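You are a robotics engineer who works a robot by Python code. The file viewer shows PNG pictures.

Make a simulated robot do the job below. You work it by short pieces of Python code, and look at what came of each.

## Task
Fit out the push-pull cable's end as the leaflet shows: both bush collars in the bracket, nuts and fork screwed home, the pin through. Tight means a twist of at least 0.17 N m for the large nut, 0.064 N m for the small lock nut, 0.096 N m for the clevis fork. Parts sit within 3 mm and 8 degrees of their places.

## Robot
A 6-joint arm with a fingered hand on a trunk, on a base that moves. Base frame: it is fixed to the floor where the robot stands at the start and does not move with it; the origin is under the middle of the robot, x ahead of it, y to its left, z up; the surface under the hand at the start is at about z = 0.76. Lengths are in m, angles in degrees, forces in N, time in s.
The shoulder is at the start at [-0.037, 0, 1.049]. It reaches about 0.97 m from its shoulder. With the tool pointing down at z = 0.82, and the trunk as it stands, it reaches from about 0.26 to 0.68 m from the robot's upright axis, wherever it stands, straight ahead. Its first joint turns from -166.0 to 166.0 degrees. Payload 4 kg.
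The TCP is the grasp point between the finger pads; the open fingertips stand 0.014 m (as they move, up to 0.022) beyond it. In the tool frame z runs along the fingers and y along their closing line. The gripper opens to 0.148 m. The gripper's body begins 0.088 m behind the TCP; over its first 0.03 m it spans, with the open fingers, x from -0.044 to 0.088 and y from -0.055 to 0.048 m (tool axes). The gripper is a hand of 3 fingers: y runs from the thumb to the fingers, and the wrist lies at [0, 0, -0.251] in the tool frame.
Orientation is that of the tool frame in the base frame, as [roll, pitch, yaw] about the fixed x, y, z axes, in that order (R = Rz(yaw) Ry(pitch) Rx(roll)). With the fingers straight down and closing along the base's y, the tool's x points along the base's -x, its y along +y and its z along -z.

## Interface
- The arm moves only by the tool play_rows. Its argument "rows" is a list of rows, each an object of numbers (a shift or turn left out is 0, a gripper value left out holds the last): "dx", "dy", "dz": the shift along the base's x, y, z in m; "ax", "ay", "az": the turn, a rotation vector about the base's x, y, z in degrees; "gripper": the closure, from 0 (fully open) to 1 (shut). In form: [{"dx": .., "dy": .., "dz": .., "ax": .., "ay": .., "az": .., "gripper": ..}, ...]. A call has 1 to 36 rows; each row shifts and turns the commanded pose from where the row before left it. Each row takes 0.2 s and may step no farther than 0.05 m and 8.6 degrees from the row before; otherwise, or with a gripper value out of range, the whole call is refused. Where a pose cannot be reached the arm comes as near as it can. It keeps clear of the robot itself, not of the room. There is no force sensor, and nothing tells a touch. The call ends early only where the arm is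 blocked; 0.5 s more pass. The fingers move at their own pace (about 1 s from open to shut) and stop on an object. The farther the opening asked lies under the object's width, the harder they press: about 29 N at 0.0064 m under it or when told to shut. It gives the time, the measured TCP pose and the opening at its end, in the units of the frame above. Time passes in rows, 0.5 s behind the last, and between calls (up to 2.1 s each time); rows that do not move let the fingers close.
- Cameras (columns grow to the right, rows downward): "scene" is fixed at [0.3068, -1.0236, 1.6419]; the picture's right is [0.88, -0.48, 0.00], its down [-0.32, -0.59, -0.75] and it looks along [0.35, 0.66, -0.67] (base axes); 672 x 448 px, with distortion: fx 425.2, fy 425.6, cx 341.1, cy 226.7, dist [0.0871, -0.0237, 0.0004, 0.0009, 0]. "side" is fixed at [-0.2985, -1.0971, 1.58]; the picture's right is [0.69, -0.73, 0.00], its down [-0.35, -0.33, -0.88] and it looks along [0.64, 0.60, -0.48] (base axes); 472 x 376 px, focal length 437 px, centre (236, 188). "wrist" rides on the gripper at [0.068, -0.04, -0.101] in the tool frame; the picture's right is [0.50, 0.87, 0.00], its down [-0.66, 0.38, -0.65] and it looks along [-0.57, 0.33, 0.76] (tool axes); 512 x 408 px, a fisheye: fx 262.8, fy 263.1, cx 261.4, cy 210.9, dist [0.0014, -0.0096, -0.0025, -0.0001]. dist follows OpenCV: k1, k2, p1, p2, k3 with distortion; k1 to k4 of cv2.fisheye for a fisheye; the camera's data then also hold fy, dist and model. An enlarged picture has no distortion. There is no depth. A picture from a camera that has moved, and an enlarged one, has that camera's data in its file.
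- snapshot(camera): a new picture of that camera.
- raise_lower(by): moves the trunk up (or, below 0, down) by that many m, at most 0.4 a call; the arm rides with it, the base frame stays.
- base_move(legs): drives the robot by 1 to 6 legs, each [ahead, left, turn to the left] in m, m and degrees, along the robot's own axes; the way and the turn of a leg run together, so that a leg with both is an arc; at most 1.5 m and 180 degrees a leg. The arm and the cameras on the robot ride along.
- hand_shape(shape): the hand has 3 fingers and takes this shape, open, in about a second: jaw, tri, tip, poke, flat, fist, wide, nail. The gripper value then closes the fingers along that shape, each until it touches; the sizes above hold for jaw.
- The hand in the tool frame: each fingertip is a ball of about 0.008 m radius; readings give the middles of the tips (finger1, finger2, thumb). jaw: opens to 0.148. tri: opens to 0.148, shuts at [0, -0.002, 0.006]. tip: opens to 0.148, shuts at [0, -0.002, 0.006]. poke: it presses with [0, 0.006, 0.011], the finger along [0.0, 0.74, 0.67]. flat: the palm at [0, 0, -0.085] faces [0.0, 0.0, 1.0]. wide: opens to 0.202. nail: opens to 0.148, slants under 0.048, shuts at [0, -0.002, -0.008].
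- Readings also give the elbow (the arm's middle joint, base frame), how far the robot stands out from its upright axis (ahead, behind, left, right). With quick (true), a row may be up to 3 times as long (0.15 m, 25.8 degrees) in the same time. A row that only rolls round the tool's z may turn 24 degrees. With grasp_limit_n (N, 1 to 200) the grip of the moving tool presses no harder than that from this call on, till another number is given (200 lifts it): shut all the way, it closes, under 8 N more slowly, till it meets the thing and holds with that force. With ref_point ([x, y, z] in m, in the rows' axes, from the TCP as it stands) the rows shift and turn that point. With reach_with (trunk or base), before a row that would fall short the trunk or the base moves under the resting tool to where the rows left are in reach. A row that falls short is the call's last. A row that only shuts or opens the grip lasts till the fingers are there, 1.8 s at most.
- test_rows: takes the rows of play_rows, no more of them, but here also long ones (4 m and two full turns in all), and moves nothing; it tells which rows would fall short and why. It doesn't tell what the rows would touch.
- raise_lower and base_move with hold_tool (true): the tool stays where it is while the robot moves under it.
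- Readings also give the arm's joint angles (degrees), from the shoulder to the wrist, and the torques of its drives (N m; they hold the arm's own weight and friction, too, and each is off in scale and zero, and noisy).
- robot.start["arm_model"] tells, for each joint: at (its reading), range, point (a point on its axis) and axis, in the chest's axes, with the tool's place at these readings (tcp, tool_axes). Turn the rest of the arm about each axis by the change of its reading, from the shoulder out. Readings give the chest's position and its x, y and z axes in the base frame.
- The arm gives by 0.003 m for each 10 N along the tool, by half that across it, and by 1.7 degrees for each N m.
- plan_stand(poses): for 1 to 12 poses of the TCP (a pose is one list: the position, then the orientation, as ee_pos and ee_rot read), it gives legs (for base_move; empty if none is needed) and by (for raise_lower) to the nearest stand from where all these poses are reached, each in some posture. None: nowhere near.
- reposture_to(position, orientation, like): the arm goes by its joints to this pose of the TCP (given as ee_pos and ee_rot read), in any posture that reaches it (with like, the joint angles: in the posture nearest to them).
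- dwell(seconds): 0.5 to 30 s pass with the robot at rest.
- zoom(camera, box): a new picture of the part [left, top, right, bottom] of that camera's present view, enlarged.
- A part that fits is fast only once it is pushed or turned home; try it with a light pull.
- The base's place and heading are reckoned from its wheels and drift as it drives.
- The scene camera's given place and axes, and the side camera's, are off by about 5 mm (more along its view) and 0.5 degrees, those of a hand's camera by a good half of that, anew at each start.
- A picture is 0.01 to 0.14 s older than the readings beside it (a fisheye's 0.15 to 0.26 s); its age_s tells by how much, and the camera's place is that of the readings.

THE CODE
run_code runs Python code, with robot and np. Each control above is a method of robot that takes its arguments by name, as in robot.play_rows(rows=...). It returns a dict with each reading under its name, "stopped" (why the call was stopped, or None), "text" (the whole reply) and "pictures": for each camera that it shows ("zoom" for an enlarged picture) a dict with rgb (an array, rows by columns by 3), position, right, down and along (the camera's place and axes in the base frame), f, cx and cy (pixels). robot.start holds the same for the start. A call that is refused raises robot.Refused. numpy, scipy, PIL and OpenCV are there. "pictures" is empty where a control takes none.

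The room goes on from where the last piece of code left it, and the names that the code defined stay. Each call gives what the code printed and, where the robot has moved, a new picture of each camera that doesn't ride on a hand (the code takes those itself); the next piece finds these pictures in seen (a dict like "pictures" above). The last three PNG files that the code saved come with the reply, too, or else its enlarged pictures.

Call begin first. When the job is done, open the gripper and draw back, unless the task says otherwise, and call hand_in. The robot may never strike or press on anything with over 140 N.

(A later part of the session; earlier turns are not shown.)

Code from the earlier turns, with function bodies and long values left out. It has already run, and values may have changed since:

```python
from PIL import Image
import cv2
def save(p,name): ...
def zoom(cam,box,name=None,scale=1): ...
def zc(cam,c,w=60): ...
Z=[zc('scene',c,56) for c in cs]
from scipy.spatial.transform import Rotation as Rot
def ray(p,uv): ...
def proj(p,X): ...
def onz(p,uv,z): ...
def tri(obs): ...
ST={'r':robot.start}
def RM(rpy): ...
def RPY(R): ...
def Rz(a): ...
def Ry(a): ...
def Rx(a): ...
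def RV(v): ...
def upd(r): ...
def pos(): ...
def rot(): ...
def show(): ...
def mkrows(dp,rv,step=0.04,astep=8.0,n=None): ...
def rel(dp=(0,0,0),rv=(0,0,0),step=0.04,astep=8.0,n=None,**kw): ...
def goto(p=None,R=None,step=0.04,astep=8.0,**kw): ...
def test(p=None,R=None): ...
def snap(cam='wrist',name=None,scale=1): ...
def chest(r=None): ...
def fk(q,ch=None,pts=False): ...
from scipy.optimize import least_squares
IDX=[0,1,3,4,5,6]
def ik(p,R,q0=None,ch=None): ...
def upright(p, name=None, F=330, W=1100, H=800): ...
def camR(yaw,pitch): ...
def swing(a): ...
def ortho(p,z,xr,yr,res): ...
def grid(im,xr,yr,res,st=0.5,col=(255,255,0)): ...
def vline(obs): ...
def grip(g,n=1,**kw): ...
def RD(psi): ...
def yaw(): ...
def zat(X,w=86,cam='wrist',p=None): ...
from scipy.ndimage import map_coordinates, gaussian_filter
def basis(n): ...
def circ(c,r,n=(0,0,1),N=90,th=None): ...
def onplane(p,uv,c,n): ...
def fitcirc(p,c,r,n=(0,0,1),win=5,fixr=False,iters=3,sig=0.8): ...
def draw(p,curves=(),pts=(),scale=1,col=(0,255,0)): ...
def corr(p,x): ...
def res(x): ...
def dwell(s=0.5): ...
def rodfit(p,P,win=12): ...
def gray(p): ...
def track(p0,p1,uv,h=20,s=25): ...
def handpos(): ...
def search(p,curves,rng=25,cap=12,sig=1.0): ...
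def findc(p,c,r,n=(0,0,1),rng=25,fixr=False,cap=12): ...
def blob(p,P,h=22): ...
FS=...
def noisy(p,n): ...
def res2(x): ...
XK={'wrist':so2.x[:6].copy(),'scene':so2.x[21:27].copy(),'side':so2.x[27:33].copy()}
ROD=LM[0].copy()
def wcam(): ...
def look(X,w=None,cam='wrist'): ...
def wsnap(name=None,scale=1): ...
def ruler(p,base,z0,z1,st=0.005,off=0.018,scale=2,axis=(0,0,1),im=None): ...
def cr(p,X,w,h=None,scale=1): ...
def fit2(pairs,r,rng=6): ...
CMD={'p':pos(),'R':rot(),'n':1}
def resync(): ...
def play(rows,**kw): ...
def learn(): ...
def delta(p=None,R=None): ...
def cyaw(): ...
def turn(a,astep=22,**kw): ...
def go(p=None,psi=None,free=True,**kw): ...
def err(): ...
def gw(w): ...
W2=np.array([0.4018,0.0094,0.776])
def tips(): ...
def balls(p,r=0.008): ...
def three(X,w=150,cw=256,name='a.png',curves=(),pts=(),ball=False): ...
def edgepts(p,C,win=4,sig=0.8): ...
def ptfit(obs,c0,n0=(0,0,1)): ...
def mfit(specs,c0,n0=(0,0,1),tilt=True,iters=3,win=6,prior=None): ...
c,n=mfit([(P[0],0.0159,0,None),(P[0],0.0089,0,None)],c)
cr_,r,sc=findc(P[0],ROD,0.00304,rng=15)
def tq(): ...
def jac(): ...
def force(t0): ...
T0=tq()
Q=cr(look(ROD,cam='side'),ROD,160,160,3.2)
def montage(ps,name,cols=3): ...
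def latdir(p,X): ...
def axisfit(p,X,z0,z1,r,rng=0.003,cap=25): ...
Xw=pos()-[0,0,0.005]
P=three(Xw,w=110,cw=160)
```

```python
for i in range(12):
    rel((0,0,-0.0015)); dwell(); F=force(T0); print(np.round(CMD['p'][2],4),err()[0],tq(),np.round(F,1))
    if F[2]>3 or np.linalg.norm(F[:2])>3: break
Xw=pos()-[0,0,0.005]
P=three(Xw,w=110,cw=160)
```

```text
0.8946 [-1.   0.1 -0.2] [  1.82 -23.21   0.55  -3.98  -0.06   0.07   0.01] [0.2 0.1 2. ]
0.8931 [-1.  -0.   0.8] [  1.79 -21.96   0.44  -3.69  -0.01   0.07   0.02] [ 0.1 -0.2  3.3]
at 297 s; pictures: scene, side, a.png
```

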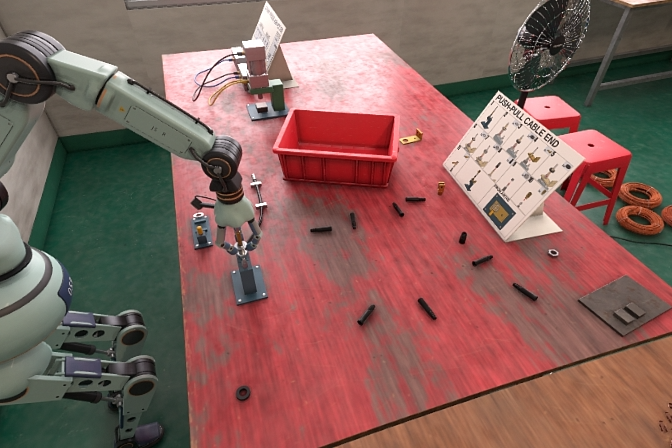

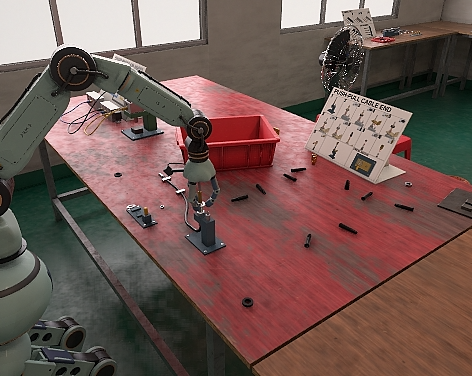

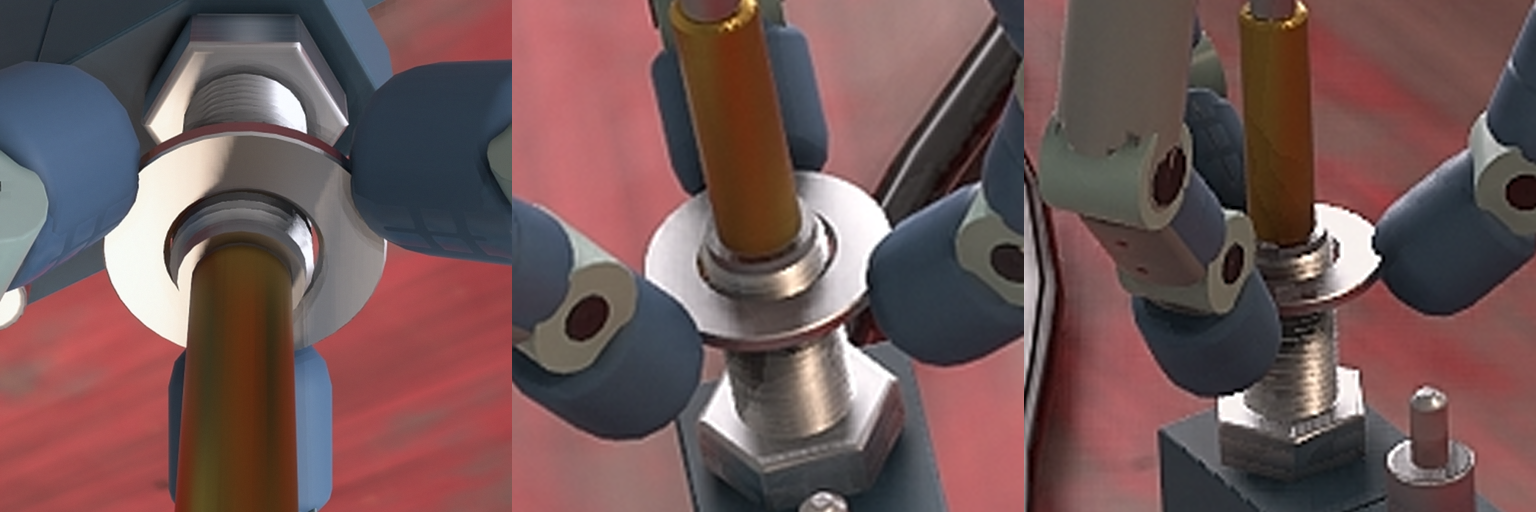

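```python
rel((0,0,0.003)); grip(gw(0.038),2); grip(gw(0.05),2); dwell(1)
Xs=np.array([ROD[0],ROD[1],0.872])
P=three(Xs,w=110,cw=160)
go([ROD[0],ROD[1],1.02],110,step=0.02)
```

```text
at 303 s; pictures: scene, side, a.png
```

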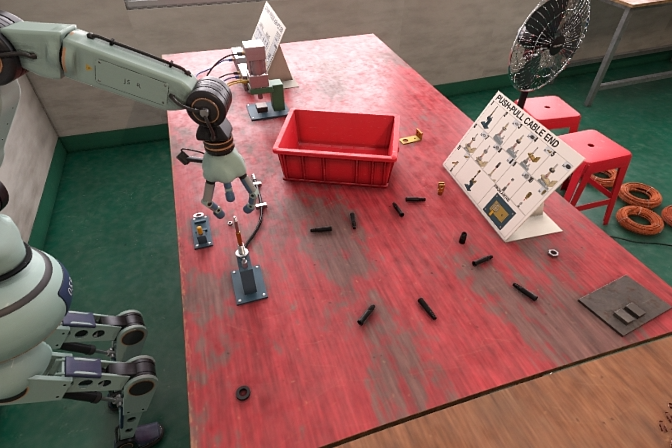

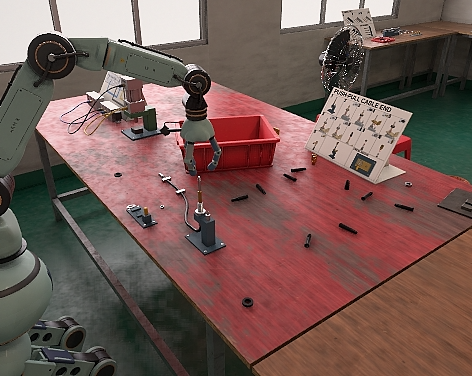

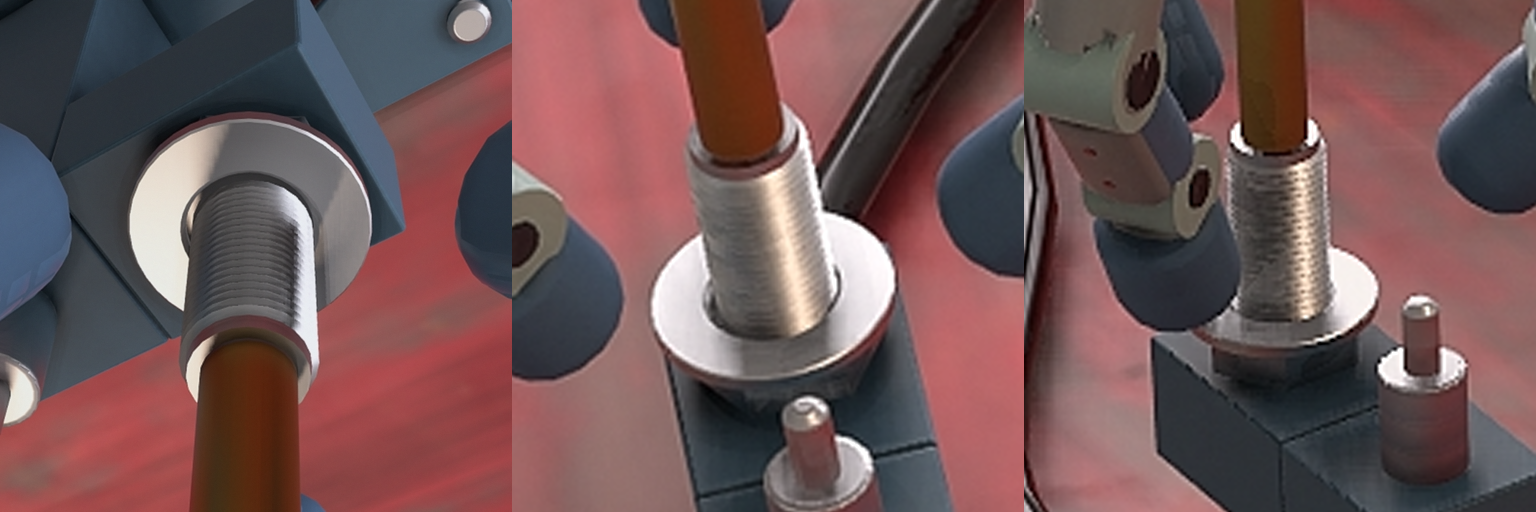

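```python
grip(gw(0.12))
Wx=np.array([0.416,0.085,0.768])
go([0.416,0.085,0.84],140); A1=look(Wx,120); A3=cr(look(Wx,cam='side'),Wx,160,160,3.2)
go([0.416,0.085,0.84],60); A2=look(Wx,120)
BA=onz(corr(Z[0],XK['scene']),(336,212),0.767); print(BA)
go([BA[0],BA[1],0.85],60); B1=look(BA,86)
go([BA[0],BA[1],0.85],150); B2=look(BA,86); B3=cr(look(BA,cam='side'),BA,100,100,5.12)
montage([A1,A2,A3,B1,B2,B3],'a.png',3)
```

```text
[0.5219 0.3417 0.767 ]
at 315 s; pictures: scene, side, a.png
```

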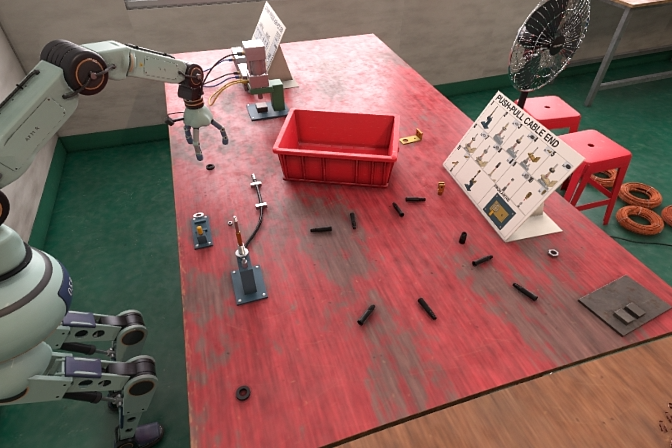

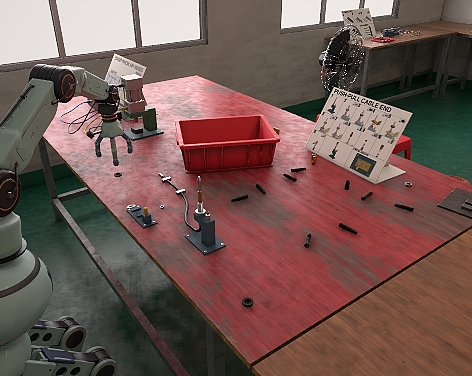

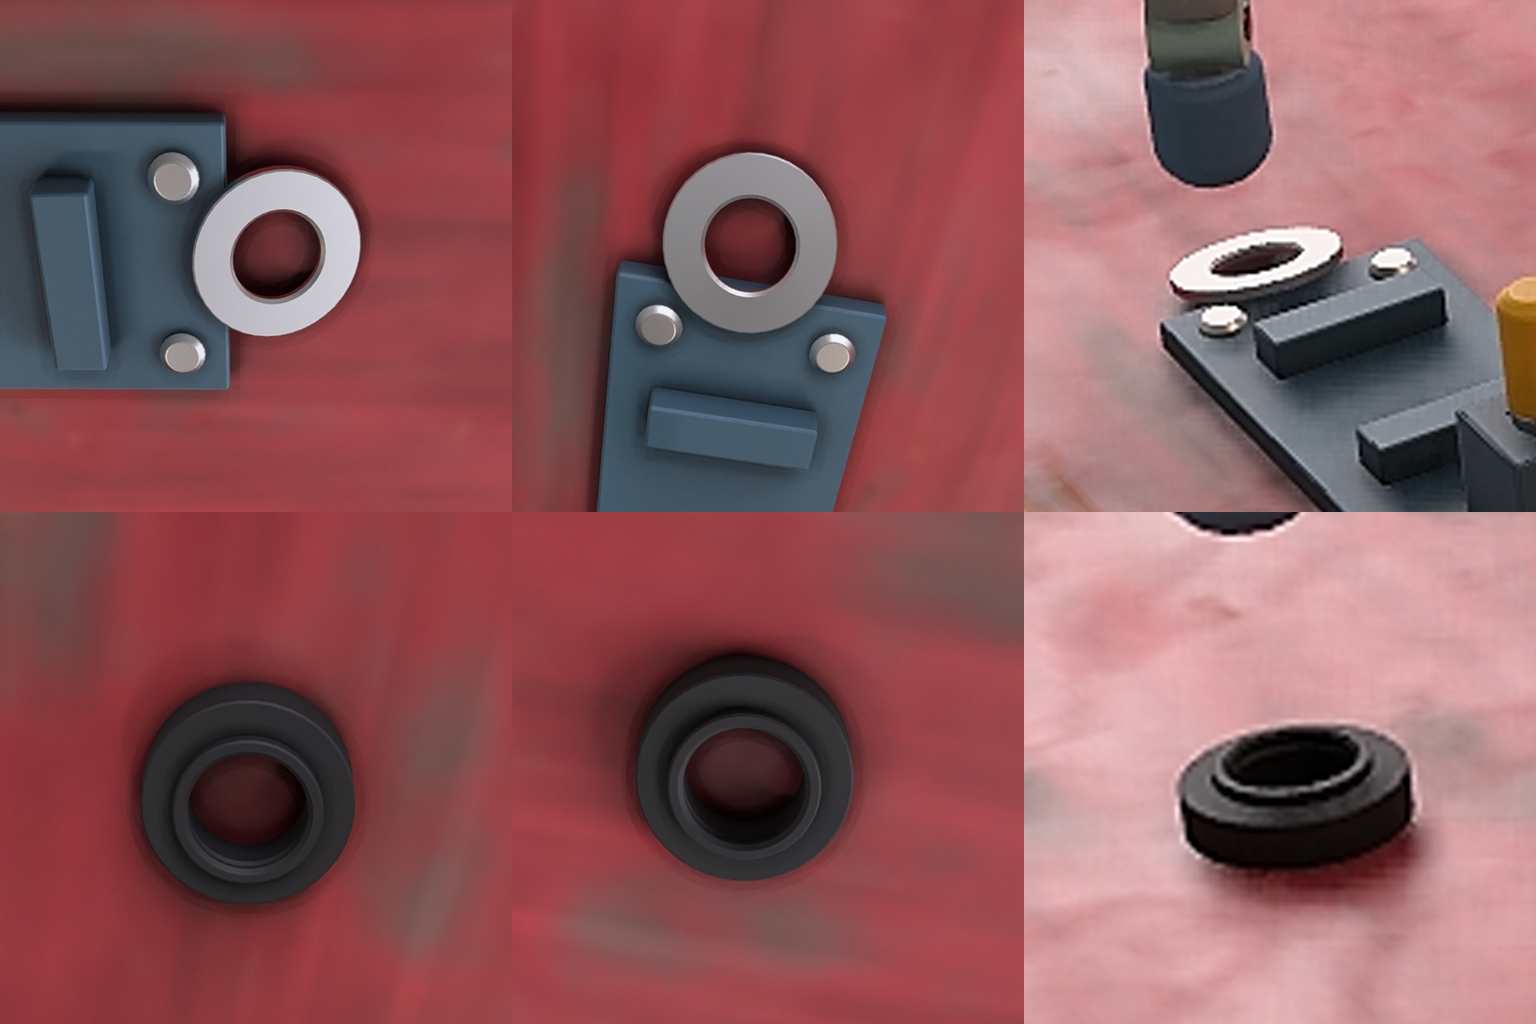

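```python
print(tri([(B1,(248,297)),(B2,(232,275))]))
Xc=tri([(B1,(248,297)),(B2,(232,275))])[0]
for p in (B1,B2): print(findc(p,Xc,0.0105,rng=4),findc(p,Xc-[0,0,0.002],0.0157,rng=4))
BA=Xc.copy()
def touchdown(z0,zmin,st=0.001,thr=2.0,verbose=True):
    go([CMD['p'][0],CMD['p'][1],z0],step=0.008); t0=tq(); dwell(); t0=(t0+tq())/2
    while CMD['p'][2]>zmin:
        rel((0,0,-st)); dwell(); F=force(t0)
        if verbose: print(np.round(CMD['p'][2],4),err()[0],np.round(F,1))
        if F[2]>thr: break
    return t0
grip(gw(0.044)); go([BA[0],BA[1],0.80],110)
t0=touchdown(0.781,0.770)
print(ST['r']['fingertips'])
P=three(BA,w=130,cw=160,ball=True)
```

```text
(array([0.5215, 0.3386, 0.7677]), [0.01, 0.01])
(array([0.5215, 0.3379, 0.7677]), np.float64(0.010496515991103345), np.float64(0.8)) (array([0.5209, 0.3384, 0.7657]), np.float64(0.015659829138271703), np.float64(0.48))
(array([0.5218, 0.3387, 0.7677]), np.float64(0.010388023389209284), np.float64(0.77)) (array([0.5209, 0.3382, 0.7657]), np.float64(0.015702414293431378), np.float64(0.51))
0.78 [ 1.3  0.  -0.3] [-0.2 -0.2  0.4]
0.779 [ 0.1 -0.5 -1.4] [ 0.   0.  -0.1]
0.778 [ 1.2 -0.9 -0.3] [-0.1 -0.1  0.4]
0.777 [-0.1 -0.3 -0.6] [ 0.  -0.1  0.2]
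0.776 [0.1 0.  0. ] [-0.1 -0.2  0.5]
0.775 [0.1 0.  0.7] [0.5 0.4 0.9]
0.774 [0.5 0.4 0. ] [-0.1  0.3  3.7]
[[0.0262, 0.0145, 0.0055], [-0.0254, 0.0154, 0.0058], [0.0002, -0.0304, 0.0054]]
at 328 s; pictures: scene, side, a.png
```

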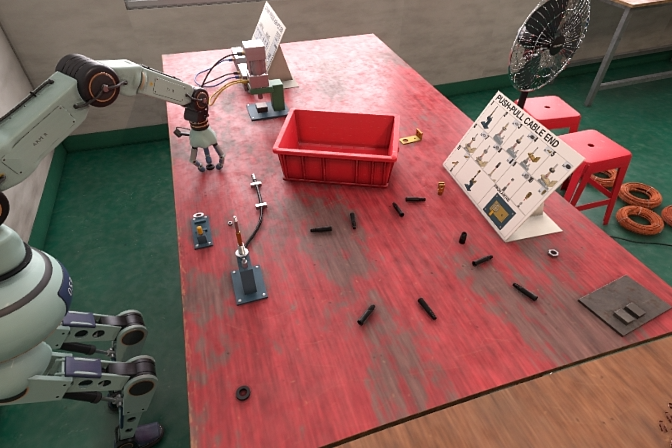

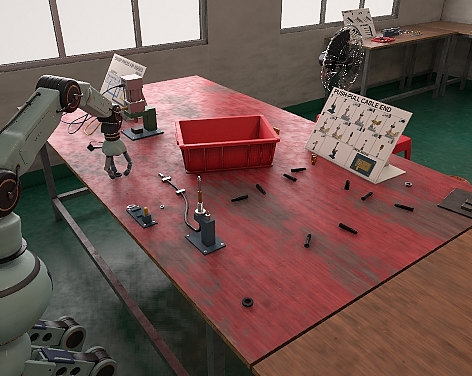

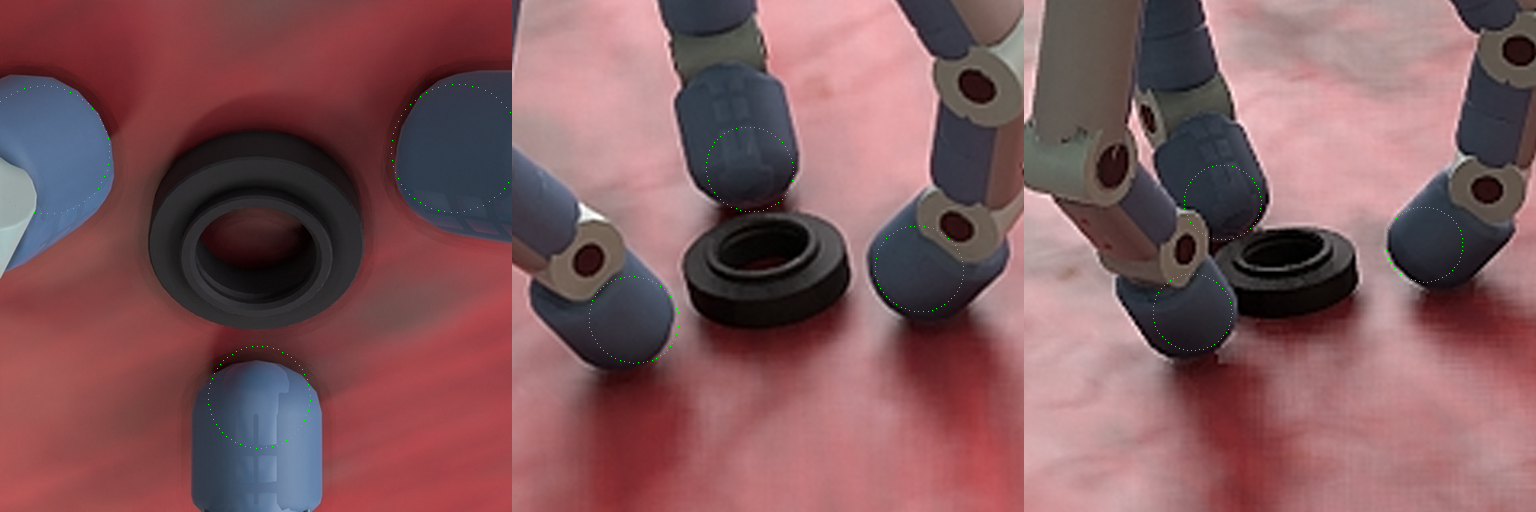

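```python
def st(t0=None): print(ST['r']['grip_width'],np.round(np.array(ST['r']['fingertips'])*1000,1).tolist(),err()[0],'' if t0 is None else np.round(force(t0),1))
for w in [0.037,0.033,0.0285]:
    grip(gw(w),2); dwell(); st(t0)
P1=three(BA,w=130,cw=160,name=None)
rel((0,0,0.012),step=0.002); dwell(1); st(t0)
P2=three(BA+[0,0,0.011],w=130,cw=160,name=None)
montage(P1+P2,'a.png',3)
```

```text
0.0321 [[20.1, 11.2, 4.9], [-19.6, 10.9, 4.5], [0.6, -23.3, 5.1]] [-0.7  0.2  0.9] [ 0.3 -0.   2. ]
0.0321 [[17.9, 10.1, 4.1], [-16.4, 9.6, 4.4], [-0.4, -21.7, 5.5]] [ 0.3  0.2 -1.1] [-0.5  0.   1.6]
0.0305 [[16.3, 10.4, 4.7], [-16.9, 10.1, 5.4], [-0.4, -21.7, 5.5]] [0.3 0.9 0.7] [-0.3 -0.1  2.2]
0.0299 [[16.3, 10.4, 4.7], [-16.9, 10.1, 5.4], [-0.4, -21.7, 5.5]] [ 1.  -1.2 -0.6] [ 0.1 -0.2  0.1]
at 335 s; pictures: scene, side, a.png
```

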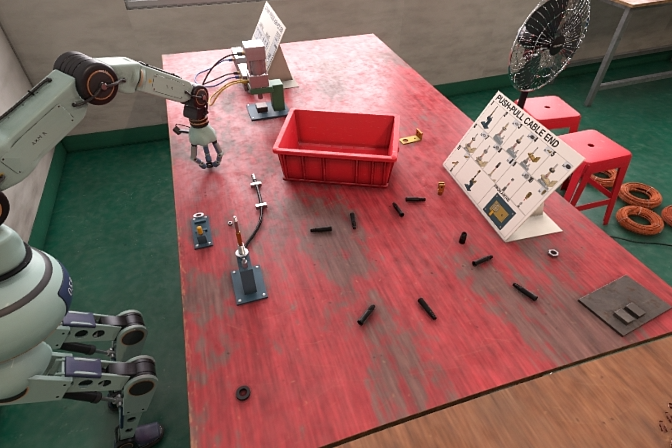

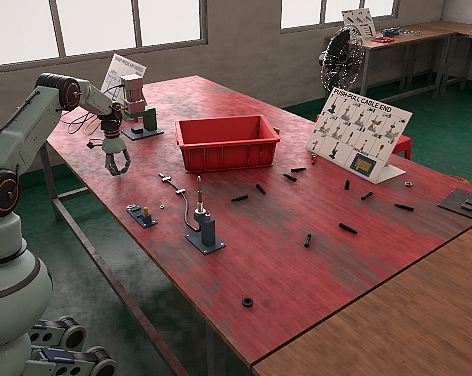

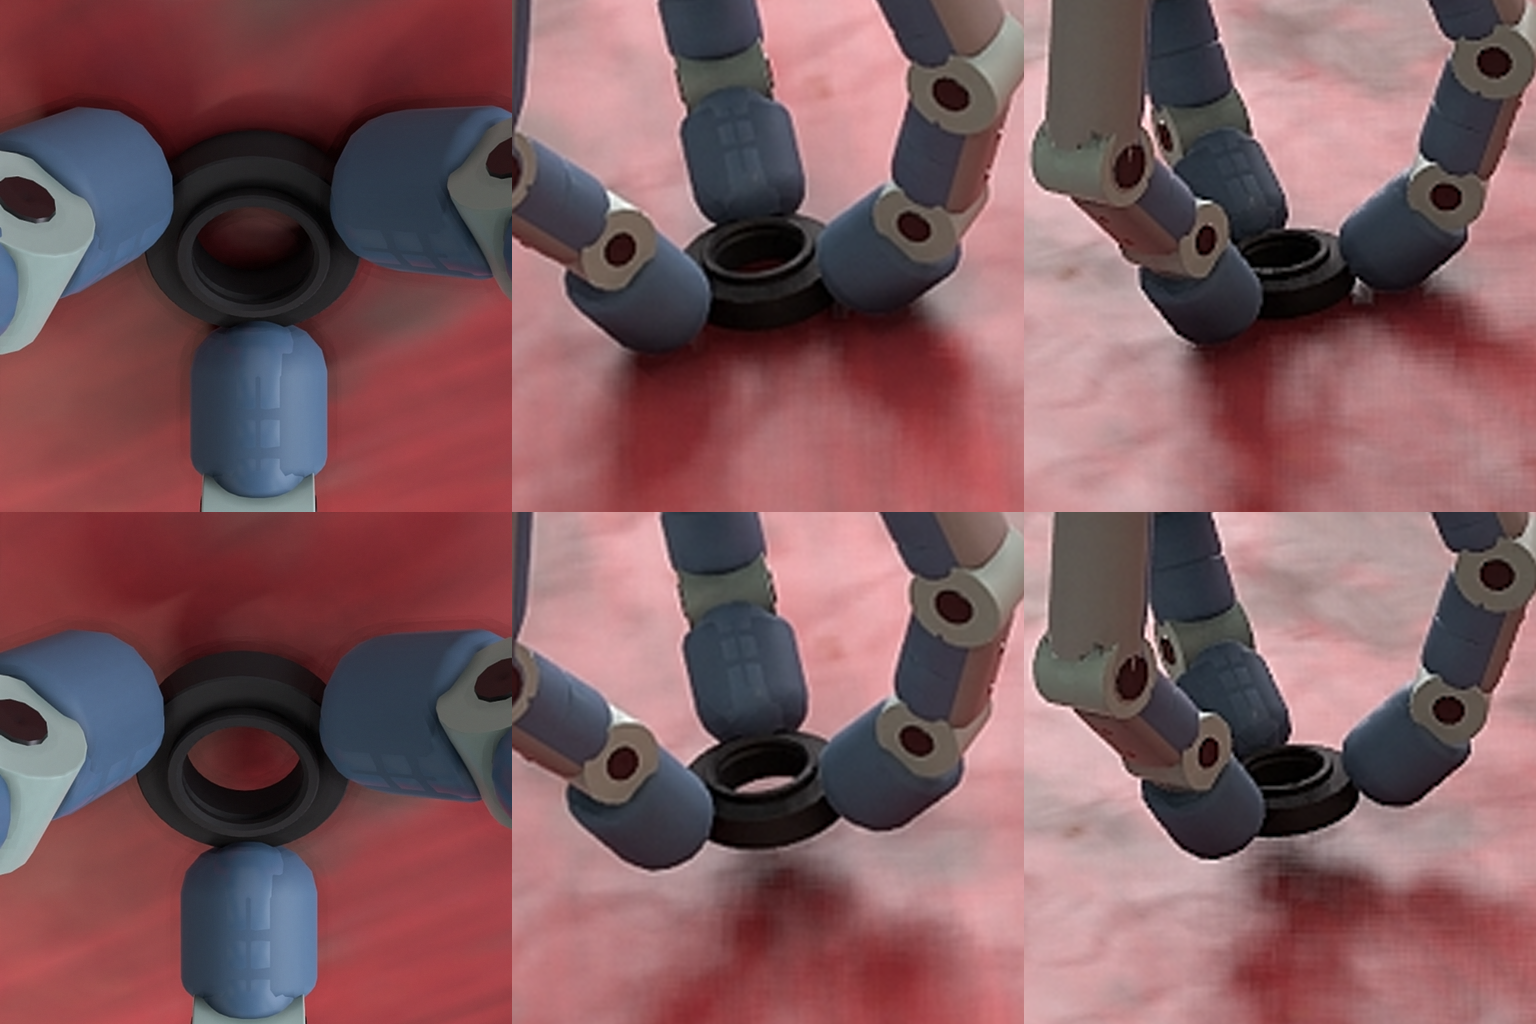

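```python
def intool(p,c): t,R=p['ee']; return R.T@(np.array(c)-t)
def bushfit(p,c0):
    c,r,sc=findc(p,c0,0.0104,rng=12,cap=4,fixr=True); return c,sc
c1,sc=bushfit(P2[0],P2[0]['ee'][0]-[0,0,0.0063]); print(intool(P2[0],c1),sc)
dwell(6)
p=look(pos()-[0,0,0.006],130); c2,sc=bushfit(p,pos()-[0,0,0.0063]); print(intool(p,c2),sc)
if np.linalg.norm(intool(p,c2)-intool(P2[0],c1))<0.0004:
    go([0.50,0.25,0.81],110,step=0.02); go([0.48,0.05,0.86],110,step=0.02); go([0.47,-0.12,1.02],110,step=0.02); go([ROD[0]+0.0005,ROD[1]+0.0003,1.02],110,step=0.02)
    go([ROD[0]+0.0005,ROD[1]+0.0003,1.003],110,step=0.01)
    P=three(pos()-[0,0,0.009],w=110,cw=160); c2,sc=bushfit(P[0],pos()-[0,0,0.0063]); print(intool(P[0],c2),sc,c2); st()
```

```text
[ 0.0007 -0.0012  0.0063] 1.0
[ 0.0025 -0.0002  0.0063] 0.53
at 341 s; pictures: scene, side, 669_zoom.png
```

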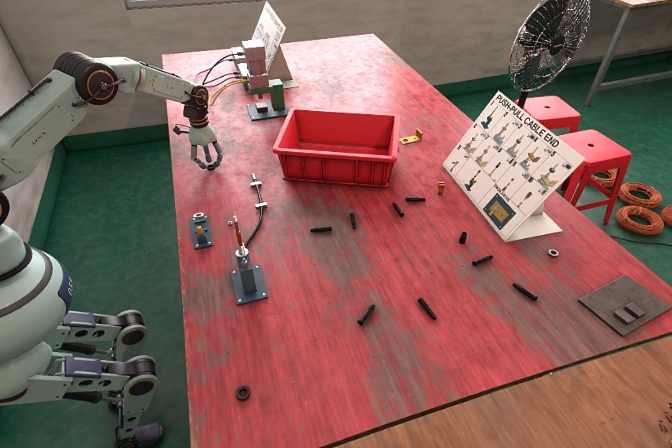

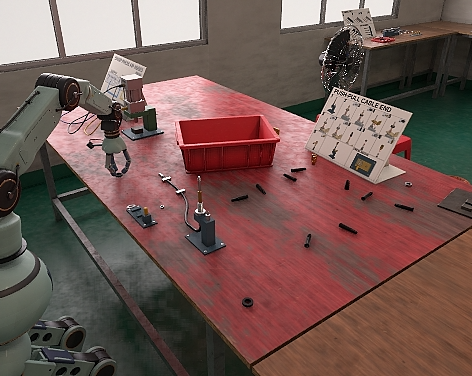

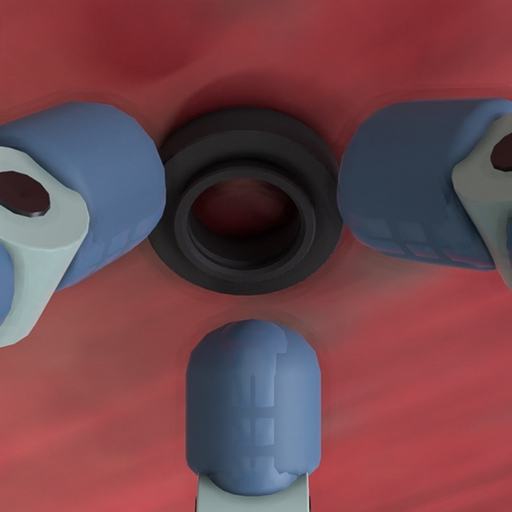

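```python
grip(gw(0.05)); go([BA[0],BA[1],0.83],110)
upd(robot.hand_shape(shape='nail')); dwell()
p=look(BA,100); c,sc=bushfit(p,BA); print(c,sc); BA=c.copy()
grip(gw(0.042),2); dwell(); st()
go([BA[0],BA[1],0.79],110)
t0=touchdown(0.768,0.755)
st(t0)
P=three(BA,w=130,cw=160,ball=True)
```

```text
[0.5229 0.3369 0.7677] 0.77
0.0412 [[25.1, 15.3, -8.3], [-25.1, 14.1, -8.1], [-0.1, -29.2, -8.2]] [ 0.4  0.6 -0.3] 
0.767 [ 1.8  0.3 -0.7] [ 0.1  0.1 -0.1]
0.766 [ 0.3 -0.5 -0.4] [ 0.  -0.  -0.2]
0.765 [-1.1  0.7 -0.2] [0.1 0.1 0. ]
0.764 [-0.1  0.6 -1.7] [-0.  -0.1  0.4]
0.763 [ 0.3 -1.  -0.1] [-0.2  0.2  0.3]
0.762 [ 0.2 -0.6  0.2] [ 0.1 -0.   0.1]
0.761 [-0.7 -0.4  0.8] [ 0.1  0.1 -0. ]
0.76 [-0.8  0.6 -1.1] [0.2 0.2 0.9]
0.759 [-0.5 -0.8  1.3] [0.4 1.1 1.4]
0.758 [-0.5 -0.8  2.1] [-0.1  0.3  3.9]
0.0416 [[25.1, 15.3, -8.3], [-25.1, 14.1, -8.1], [-0.1, -29.2, -8.2]] [-0.5 -0.8  2.1] [-0.1  0.3  3.9]
at 361 s; pictures: scene, side, a.png
```

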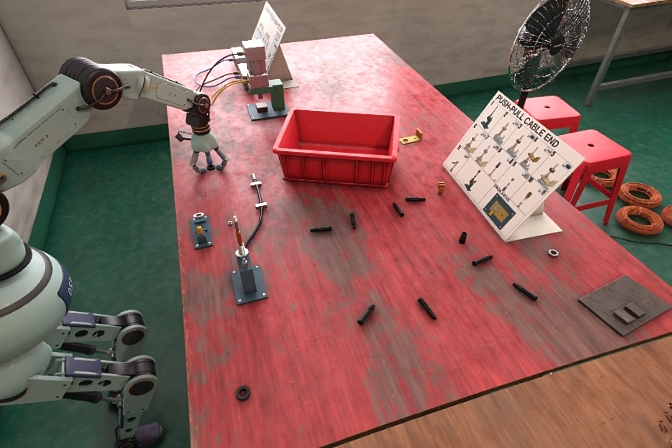

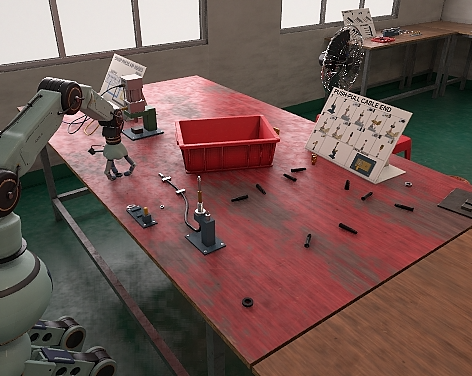

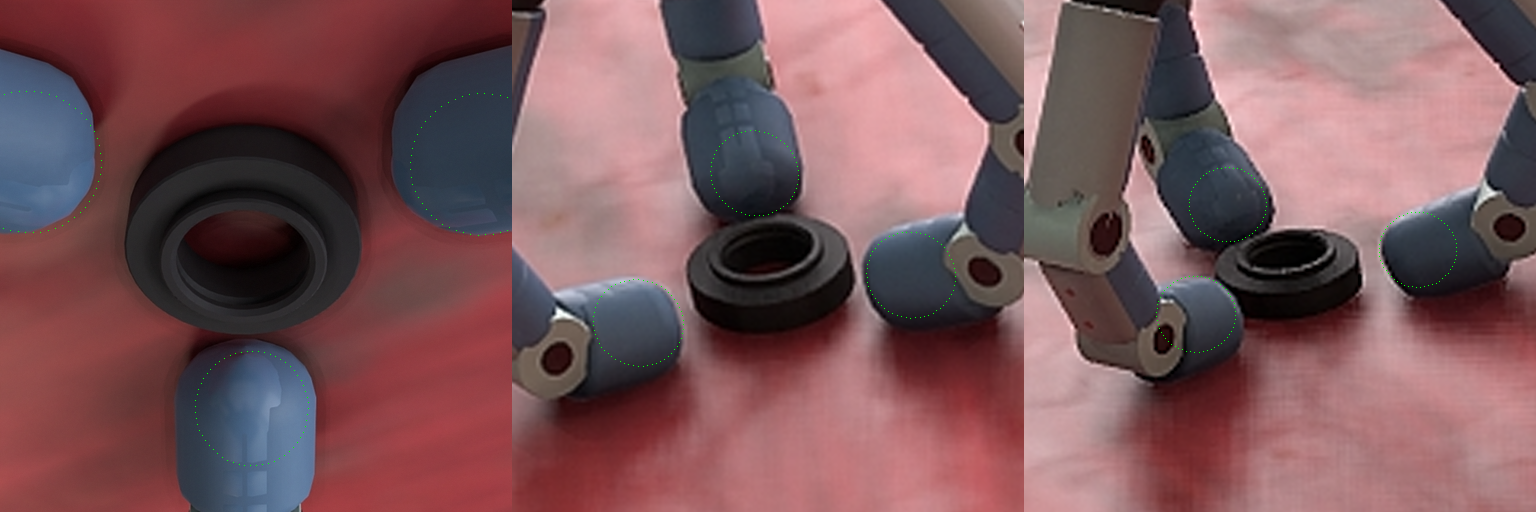

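```python
rel((0,0,0.001))
grip(1.0,grasp_limit_n=5); dwell(1); st(t0)
P1=three(BA,w=130,cw=160,name=None)
rel((0,0,0.012),step=0.006); dwell(0.5); st(t0)
zt=-0.0085
for i in range(4):
    p=look(pos()+[0,0,0.006],130); c2,sc=bushfit(p,pos()+[0,0,0.007]); print(intool(p,c2),sc); dwell(2)
P2=three(BA+[0,0,0.011],w=130,cw=160,name=None); st()
montage(P1+P2,'a.png',3)
```

```text
0.027 [[18.2, 9.2, -9.0], [-18.0, 9.8, -9.0], [0.0, -21.3, -9.3]] [-0.1 -0.6  0.5] [-0.2 -0.4  2.2]
0.0268 [[18.3, 10.3, -7.3], [-18.0, 9.8, -9.0], [0.0, -21.3, -9.3]] [-0.2  0.6  0.1] [-0.   0.1  0.5]
[-0.0017  0.0004 -0.007 ] 0.93
[-0.0013 -0.0001 -0.007 ] 0.99
[-0.0013 -0.0001 -0.007 ] 0.99
[-0.0013 -0.0001 -0.007 ] 0.99
0.0262 [[17.8, 8.5, -7.6], [-17.9, 10.4, -8.8], [-0.6, -21.8, -8.1]] [-0.3  0.6  0.1]
at 373 s; pictures: scene, side, a.png
```

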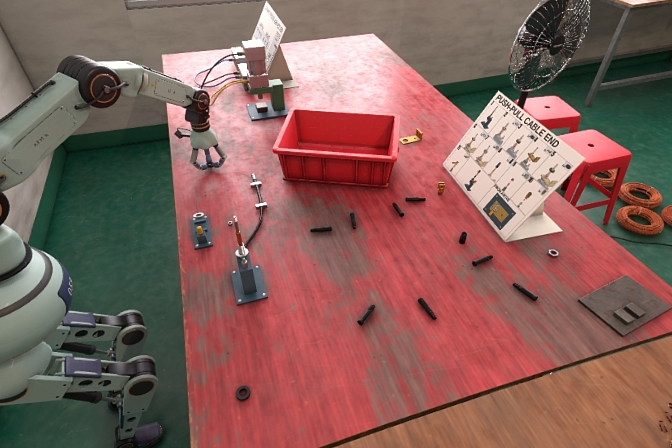

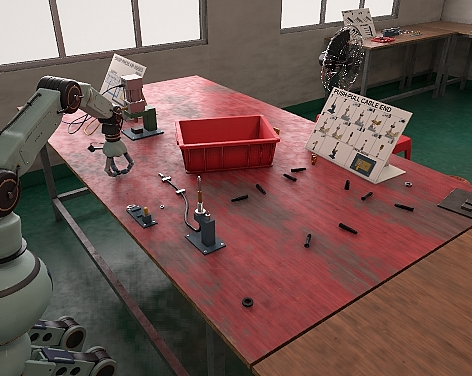

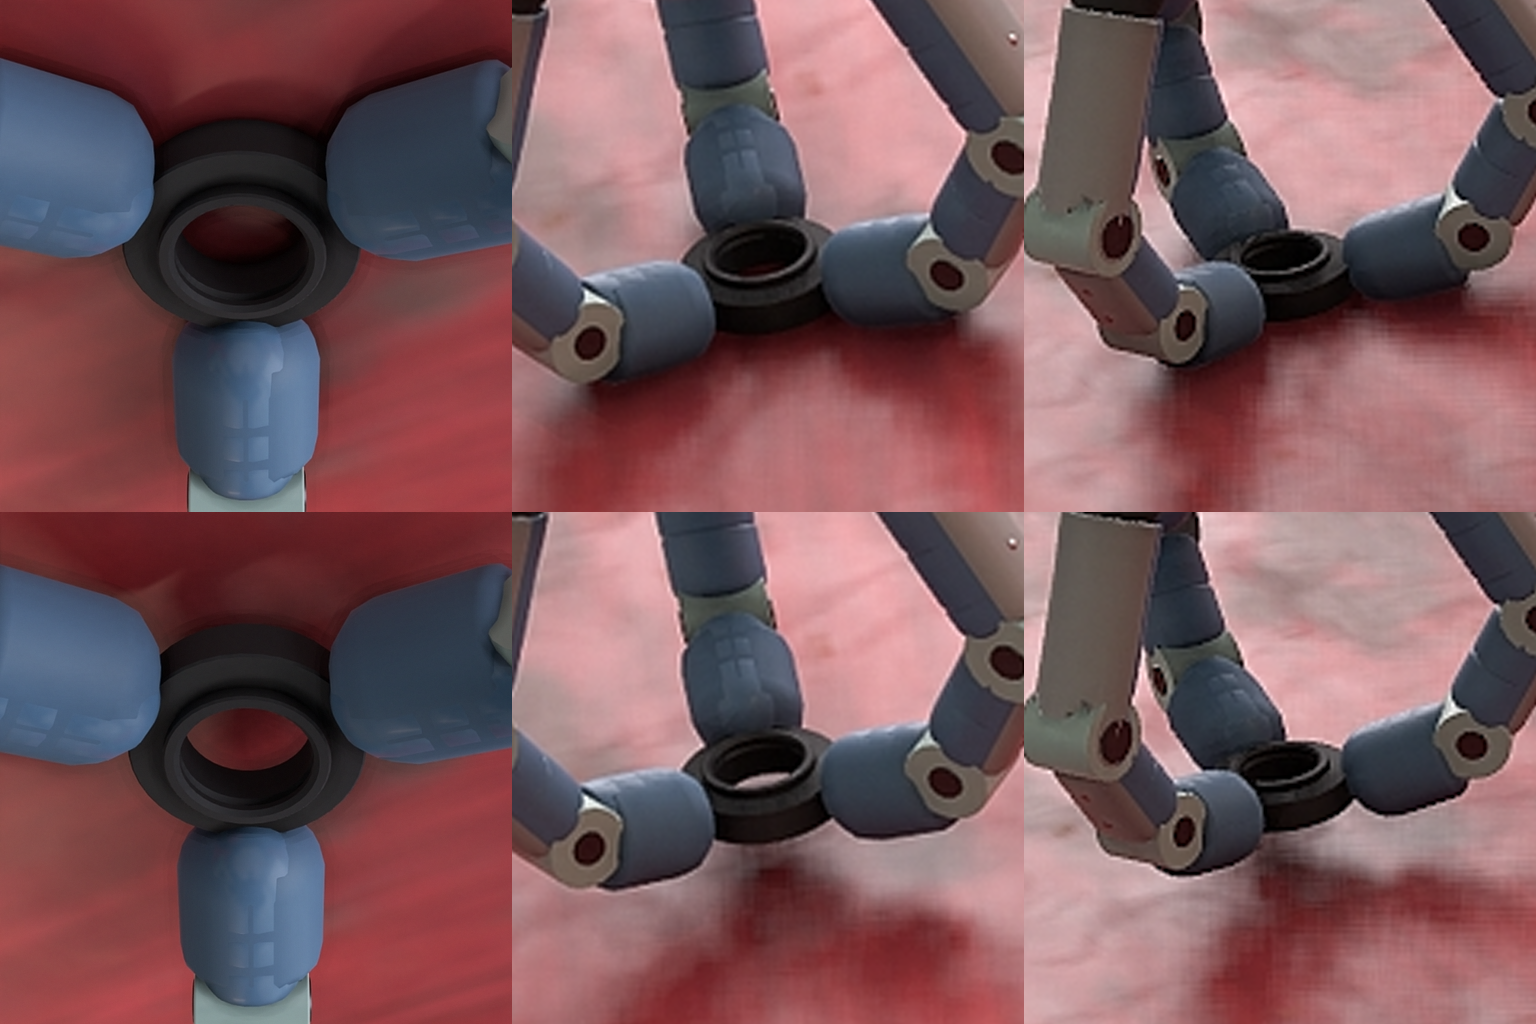

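```python
go([0.50,0.25,0.81],110,step=0.025); go([0.48,0.05,0.86],110,step=0.025); go([0.47,-0.12,1.01],110,step=0.025); go([ROD[0]+0.0003,ROD[1]+0.001,1.01],110,step=0.025)
go([ROD[0]+0.0003,ROD[1]+0.001,0.99],110,step=0.01)
P=three(pos()+[0,0,0.002],w=120,cw=160,name=None); c2,sc=bushfit(P[0],pos()+[0,0,0.007]); print(intool(P[0],c2),sc,c2-ROD); st()
cs,r,sc=findc(P[1],c2,0.0104,rng=12,cap=4,fixr=True); print(cs-ROD,sc,(cs-ROD)@latdir(P[1],ROD))
print(axisfit(P[0],ROD,0.94,0.965,0.0036),(c2-ROD)@latdir(P[0],ROD))
montage([draw(P[0],[circ(c2,0.0104)]),draw(P[1],[circ(cs,0.0104)]),P[2]],'a.png')
```

```text
[-0.0004 -0.0006 -0.007 ] 0.9 [-0.0006  0.0002  0.0136]
0.0258 [[17.1, 9.3, -7.6], [-17.4, 8.6, -8.0], [-0.6, -21.8, -8.1]] [-0.4 -0.2  0.4] 
[-0.0009  0.0023  0.0136] 0.86 -0.0012943917034002096
(np.float64(0.0006400000000000095), array([-0.6546, -0.756 ,  0.    ]), np.float64(0.0037500000000000003)) 0.0002611473047952668
at 384 s; pictures: scene, side, a.png
```

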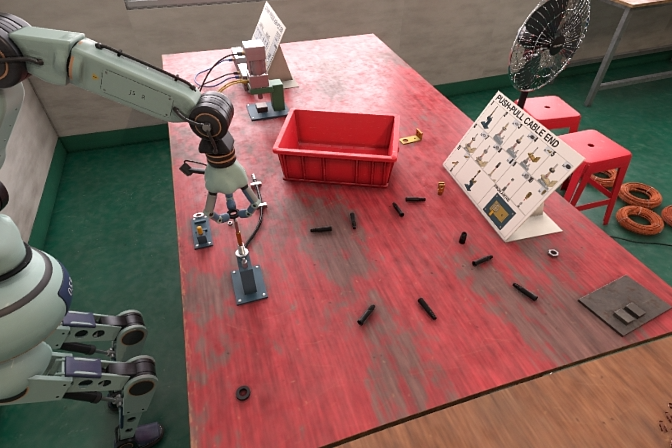

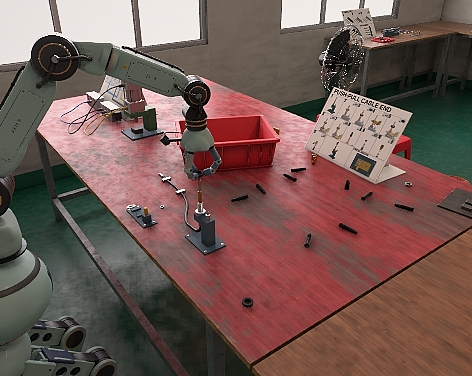

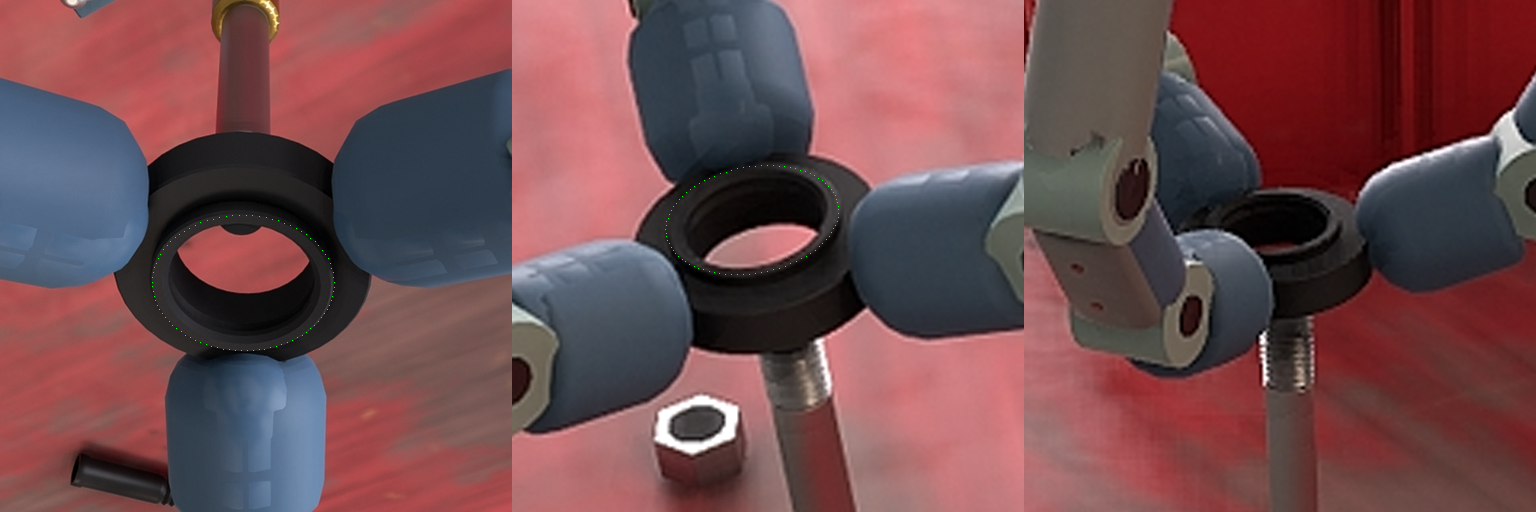

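```python
def centre(ct,r,zr,rr,cap=4,w=120,cw=160,rng=12):
    """ct: part's circle centre in the tool frame; returns the part's offset from the rod's axis"""
    X0=pos()+rot()@ct
    P=[look(X0,w),cr(look(X0,cam='scene'),X0,cw,cw,512/cw)]
    cw_,_,s1=findc(P[0],X0,r,rng=rng,cap=cap,fixr=True); cs,_,s2=findc(P[1],cw_,r,rng=rng+4,cap=cap,fixr=True)
    a,lw,ra=axisfit(P[0],ROD,zr[0],zr[1],rr); ls=latdir(P[1],ROD)
    e=np.linalg.solve(np.array([lw[:2],ls[:2]]),[(cw_-ROD)@lw-a,(cs-ROD)@ls])
    print('off',np.round(e*1000,2),'tool',np.round(intool(P[0],cw_)*1000,1),s1,s2,round(ra*1000,2),'cmd',np.round(CMD['p'],4))
    return e,[draw(P[0],[circ(cw_,r)]),draw(P[1],[circ(cs,r)])],intool(P[0],cw_)
ct=intool(P[0],c2)
rel((0.001,0,0)); go([CMD['p'][0],CMD['p'][1],0.92],step=0.008); T0=tq(); go([CMD['p'][0],CMD['p'][1],0.8985],step=0.005); print(force(T0))
for i in range(5):
    e,ims,ct=centre(ct,0.0104,(0.912,0.932),0.0055)
    if np.linalg.norm(e)<0.0005: break
    rel((-e[0]*0.8,-e[1]*0.8,0)); dwell()
print(force(T0))
montage(ims+[cr(look(pos(),cam='side'),pos(),160,160,3.2)],'a.png')
```

```text
[-0.0312  0.0195 -0.3856]
off [0.21 0.88] tool [-1.5  0.7 -7. ] 0.76 0.72 5.45 cmd [ 0.4606 -0.2315  0.8984]
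off [-0.35 -0.06] tool [-1.3  0.7 -7. ] 0.76 0.77 5.45 cmd [ 0.4604 -0.2322  0.8984]
[-0.0106 -0.0069 -0.5093]
at 390 s; pictures: scene, side, a.png
```

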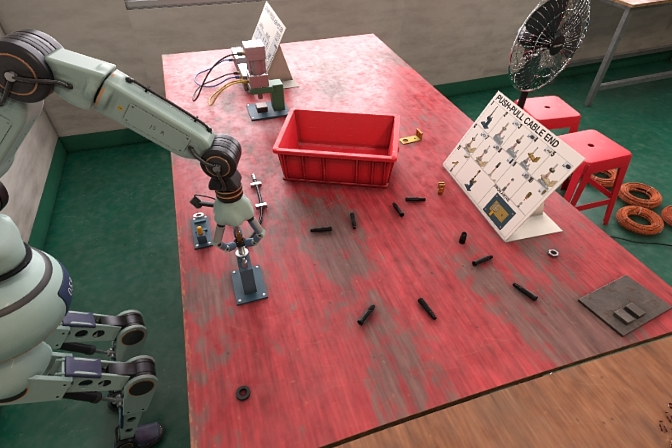

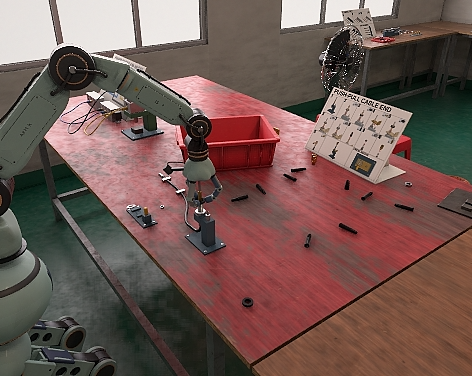

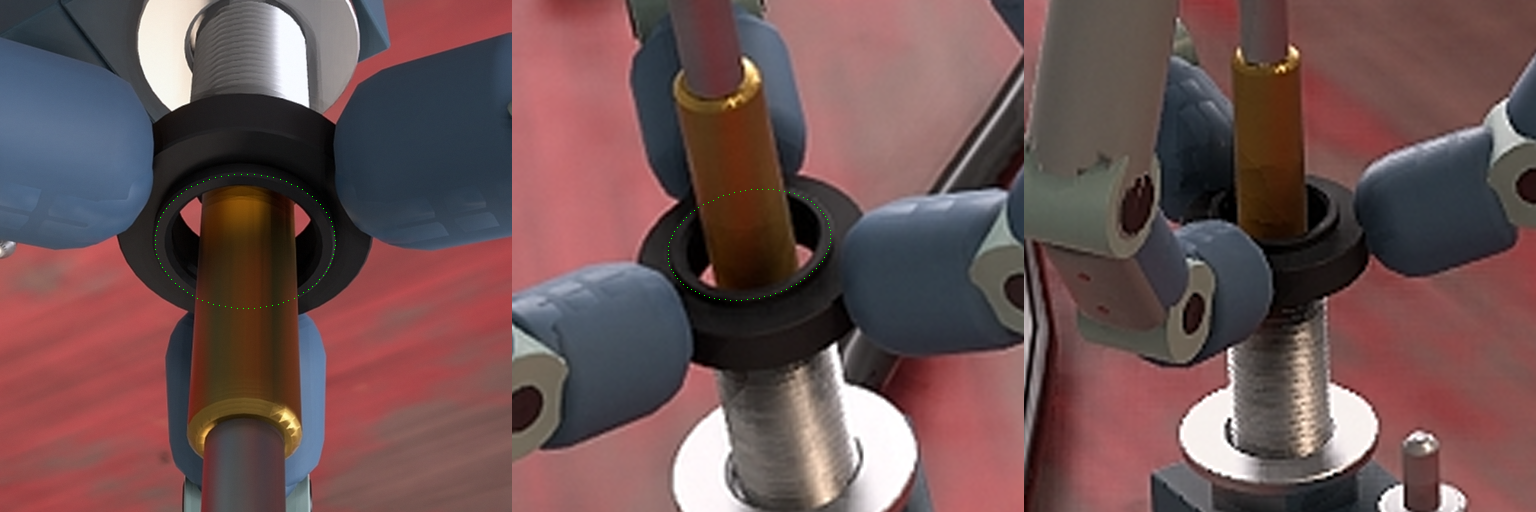

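```python
for i in range(4):
    rel((0,0,-0.001)); dwell(); F=force(T0); print(np.round(CMD['p'][2],4),np.round(F,1))
    if F[2]>1.5: break
e,ims,ct=centre(ct,0.0104,(0.912,0.932),0.0055)
grip(gw(0.04),2); dwell(1)
Xs=np.array([ROD[0],ROD[1],0.88])
P=three(Xs,w=110,cw=160)
```

```text
0.8974 [-0.  -0.  -0.2]
0.8964 [ 0.  -0.2 -0.7]
0.8954 [0.  0.2 0.2]
0.8944 [-0.1 -0.7  0.6]
off [3.03 2.72] tool [-1.3  2.  -7. ] 0.59 0.68 5.45 cmd [ 0.4604 -0.2322  0.8944]
at 396 s; pictures: scene, side, a.png
```

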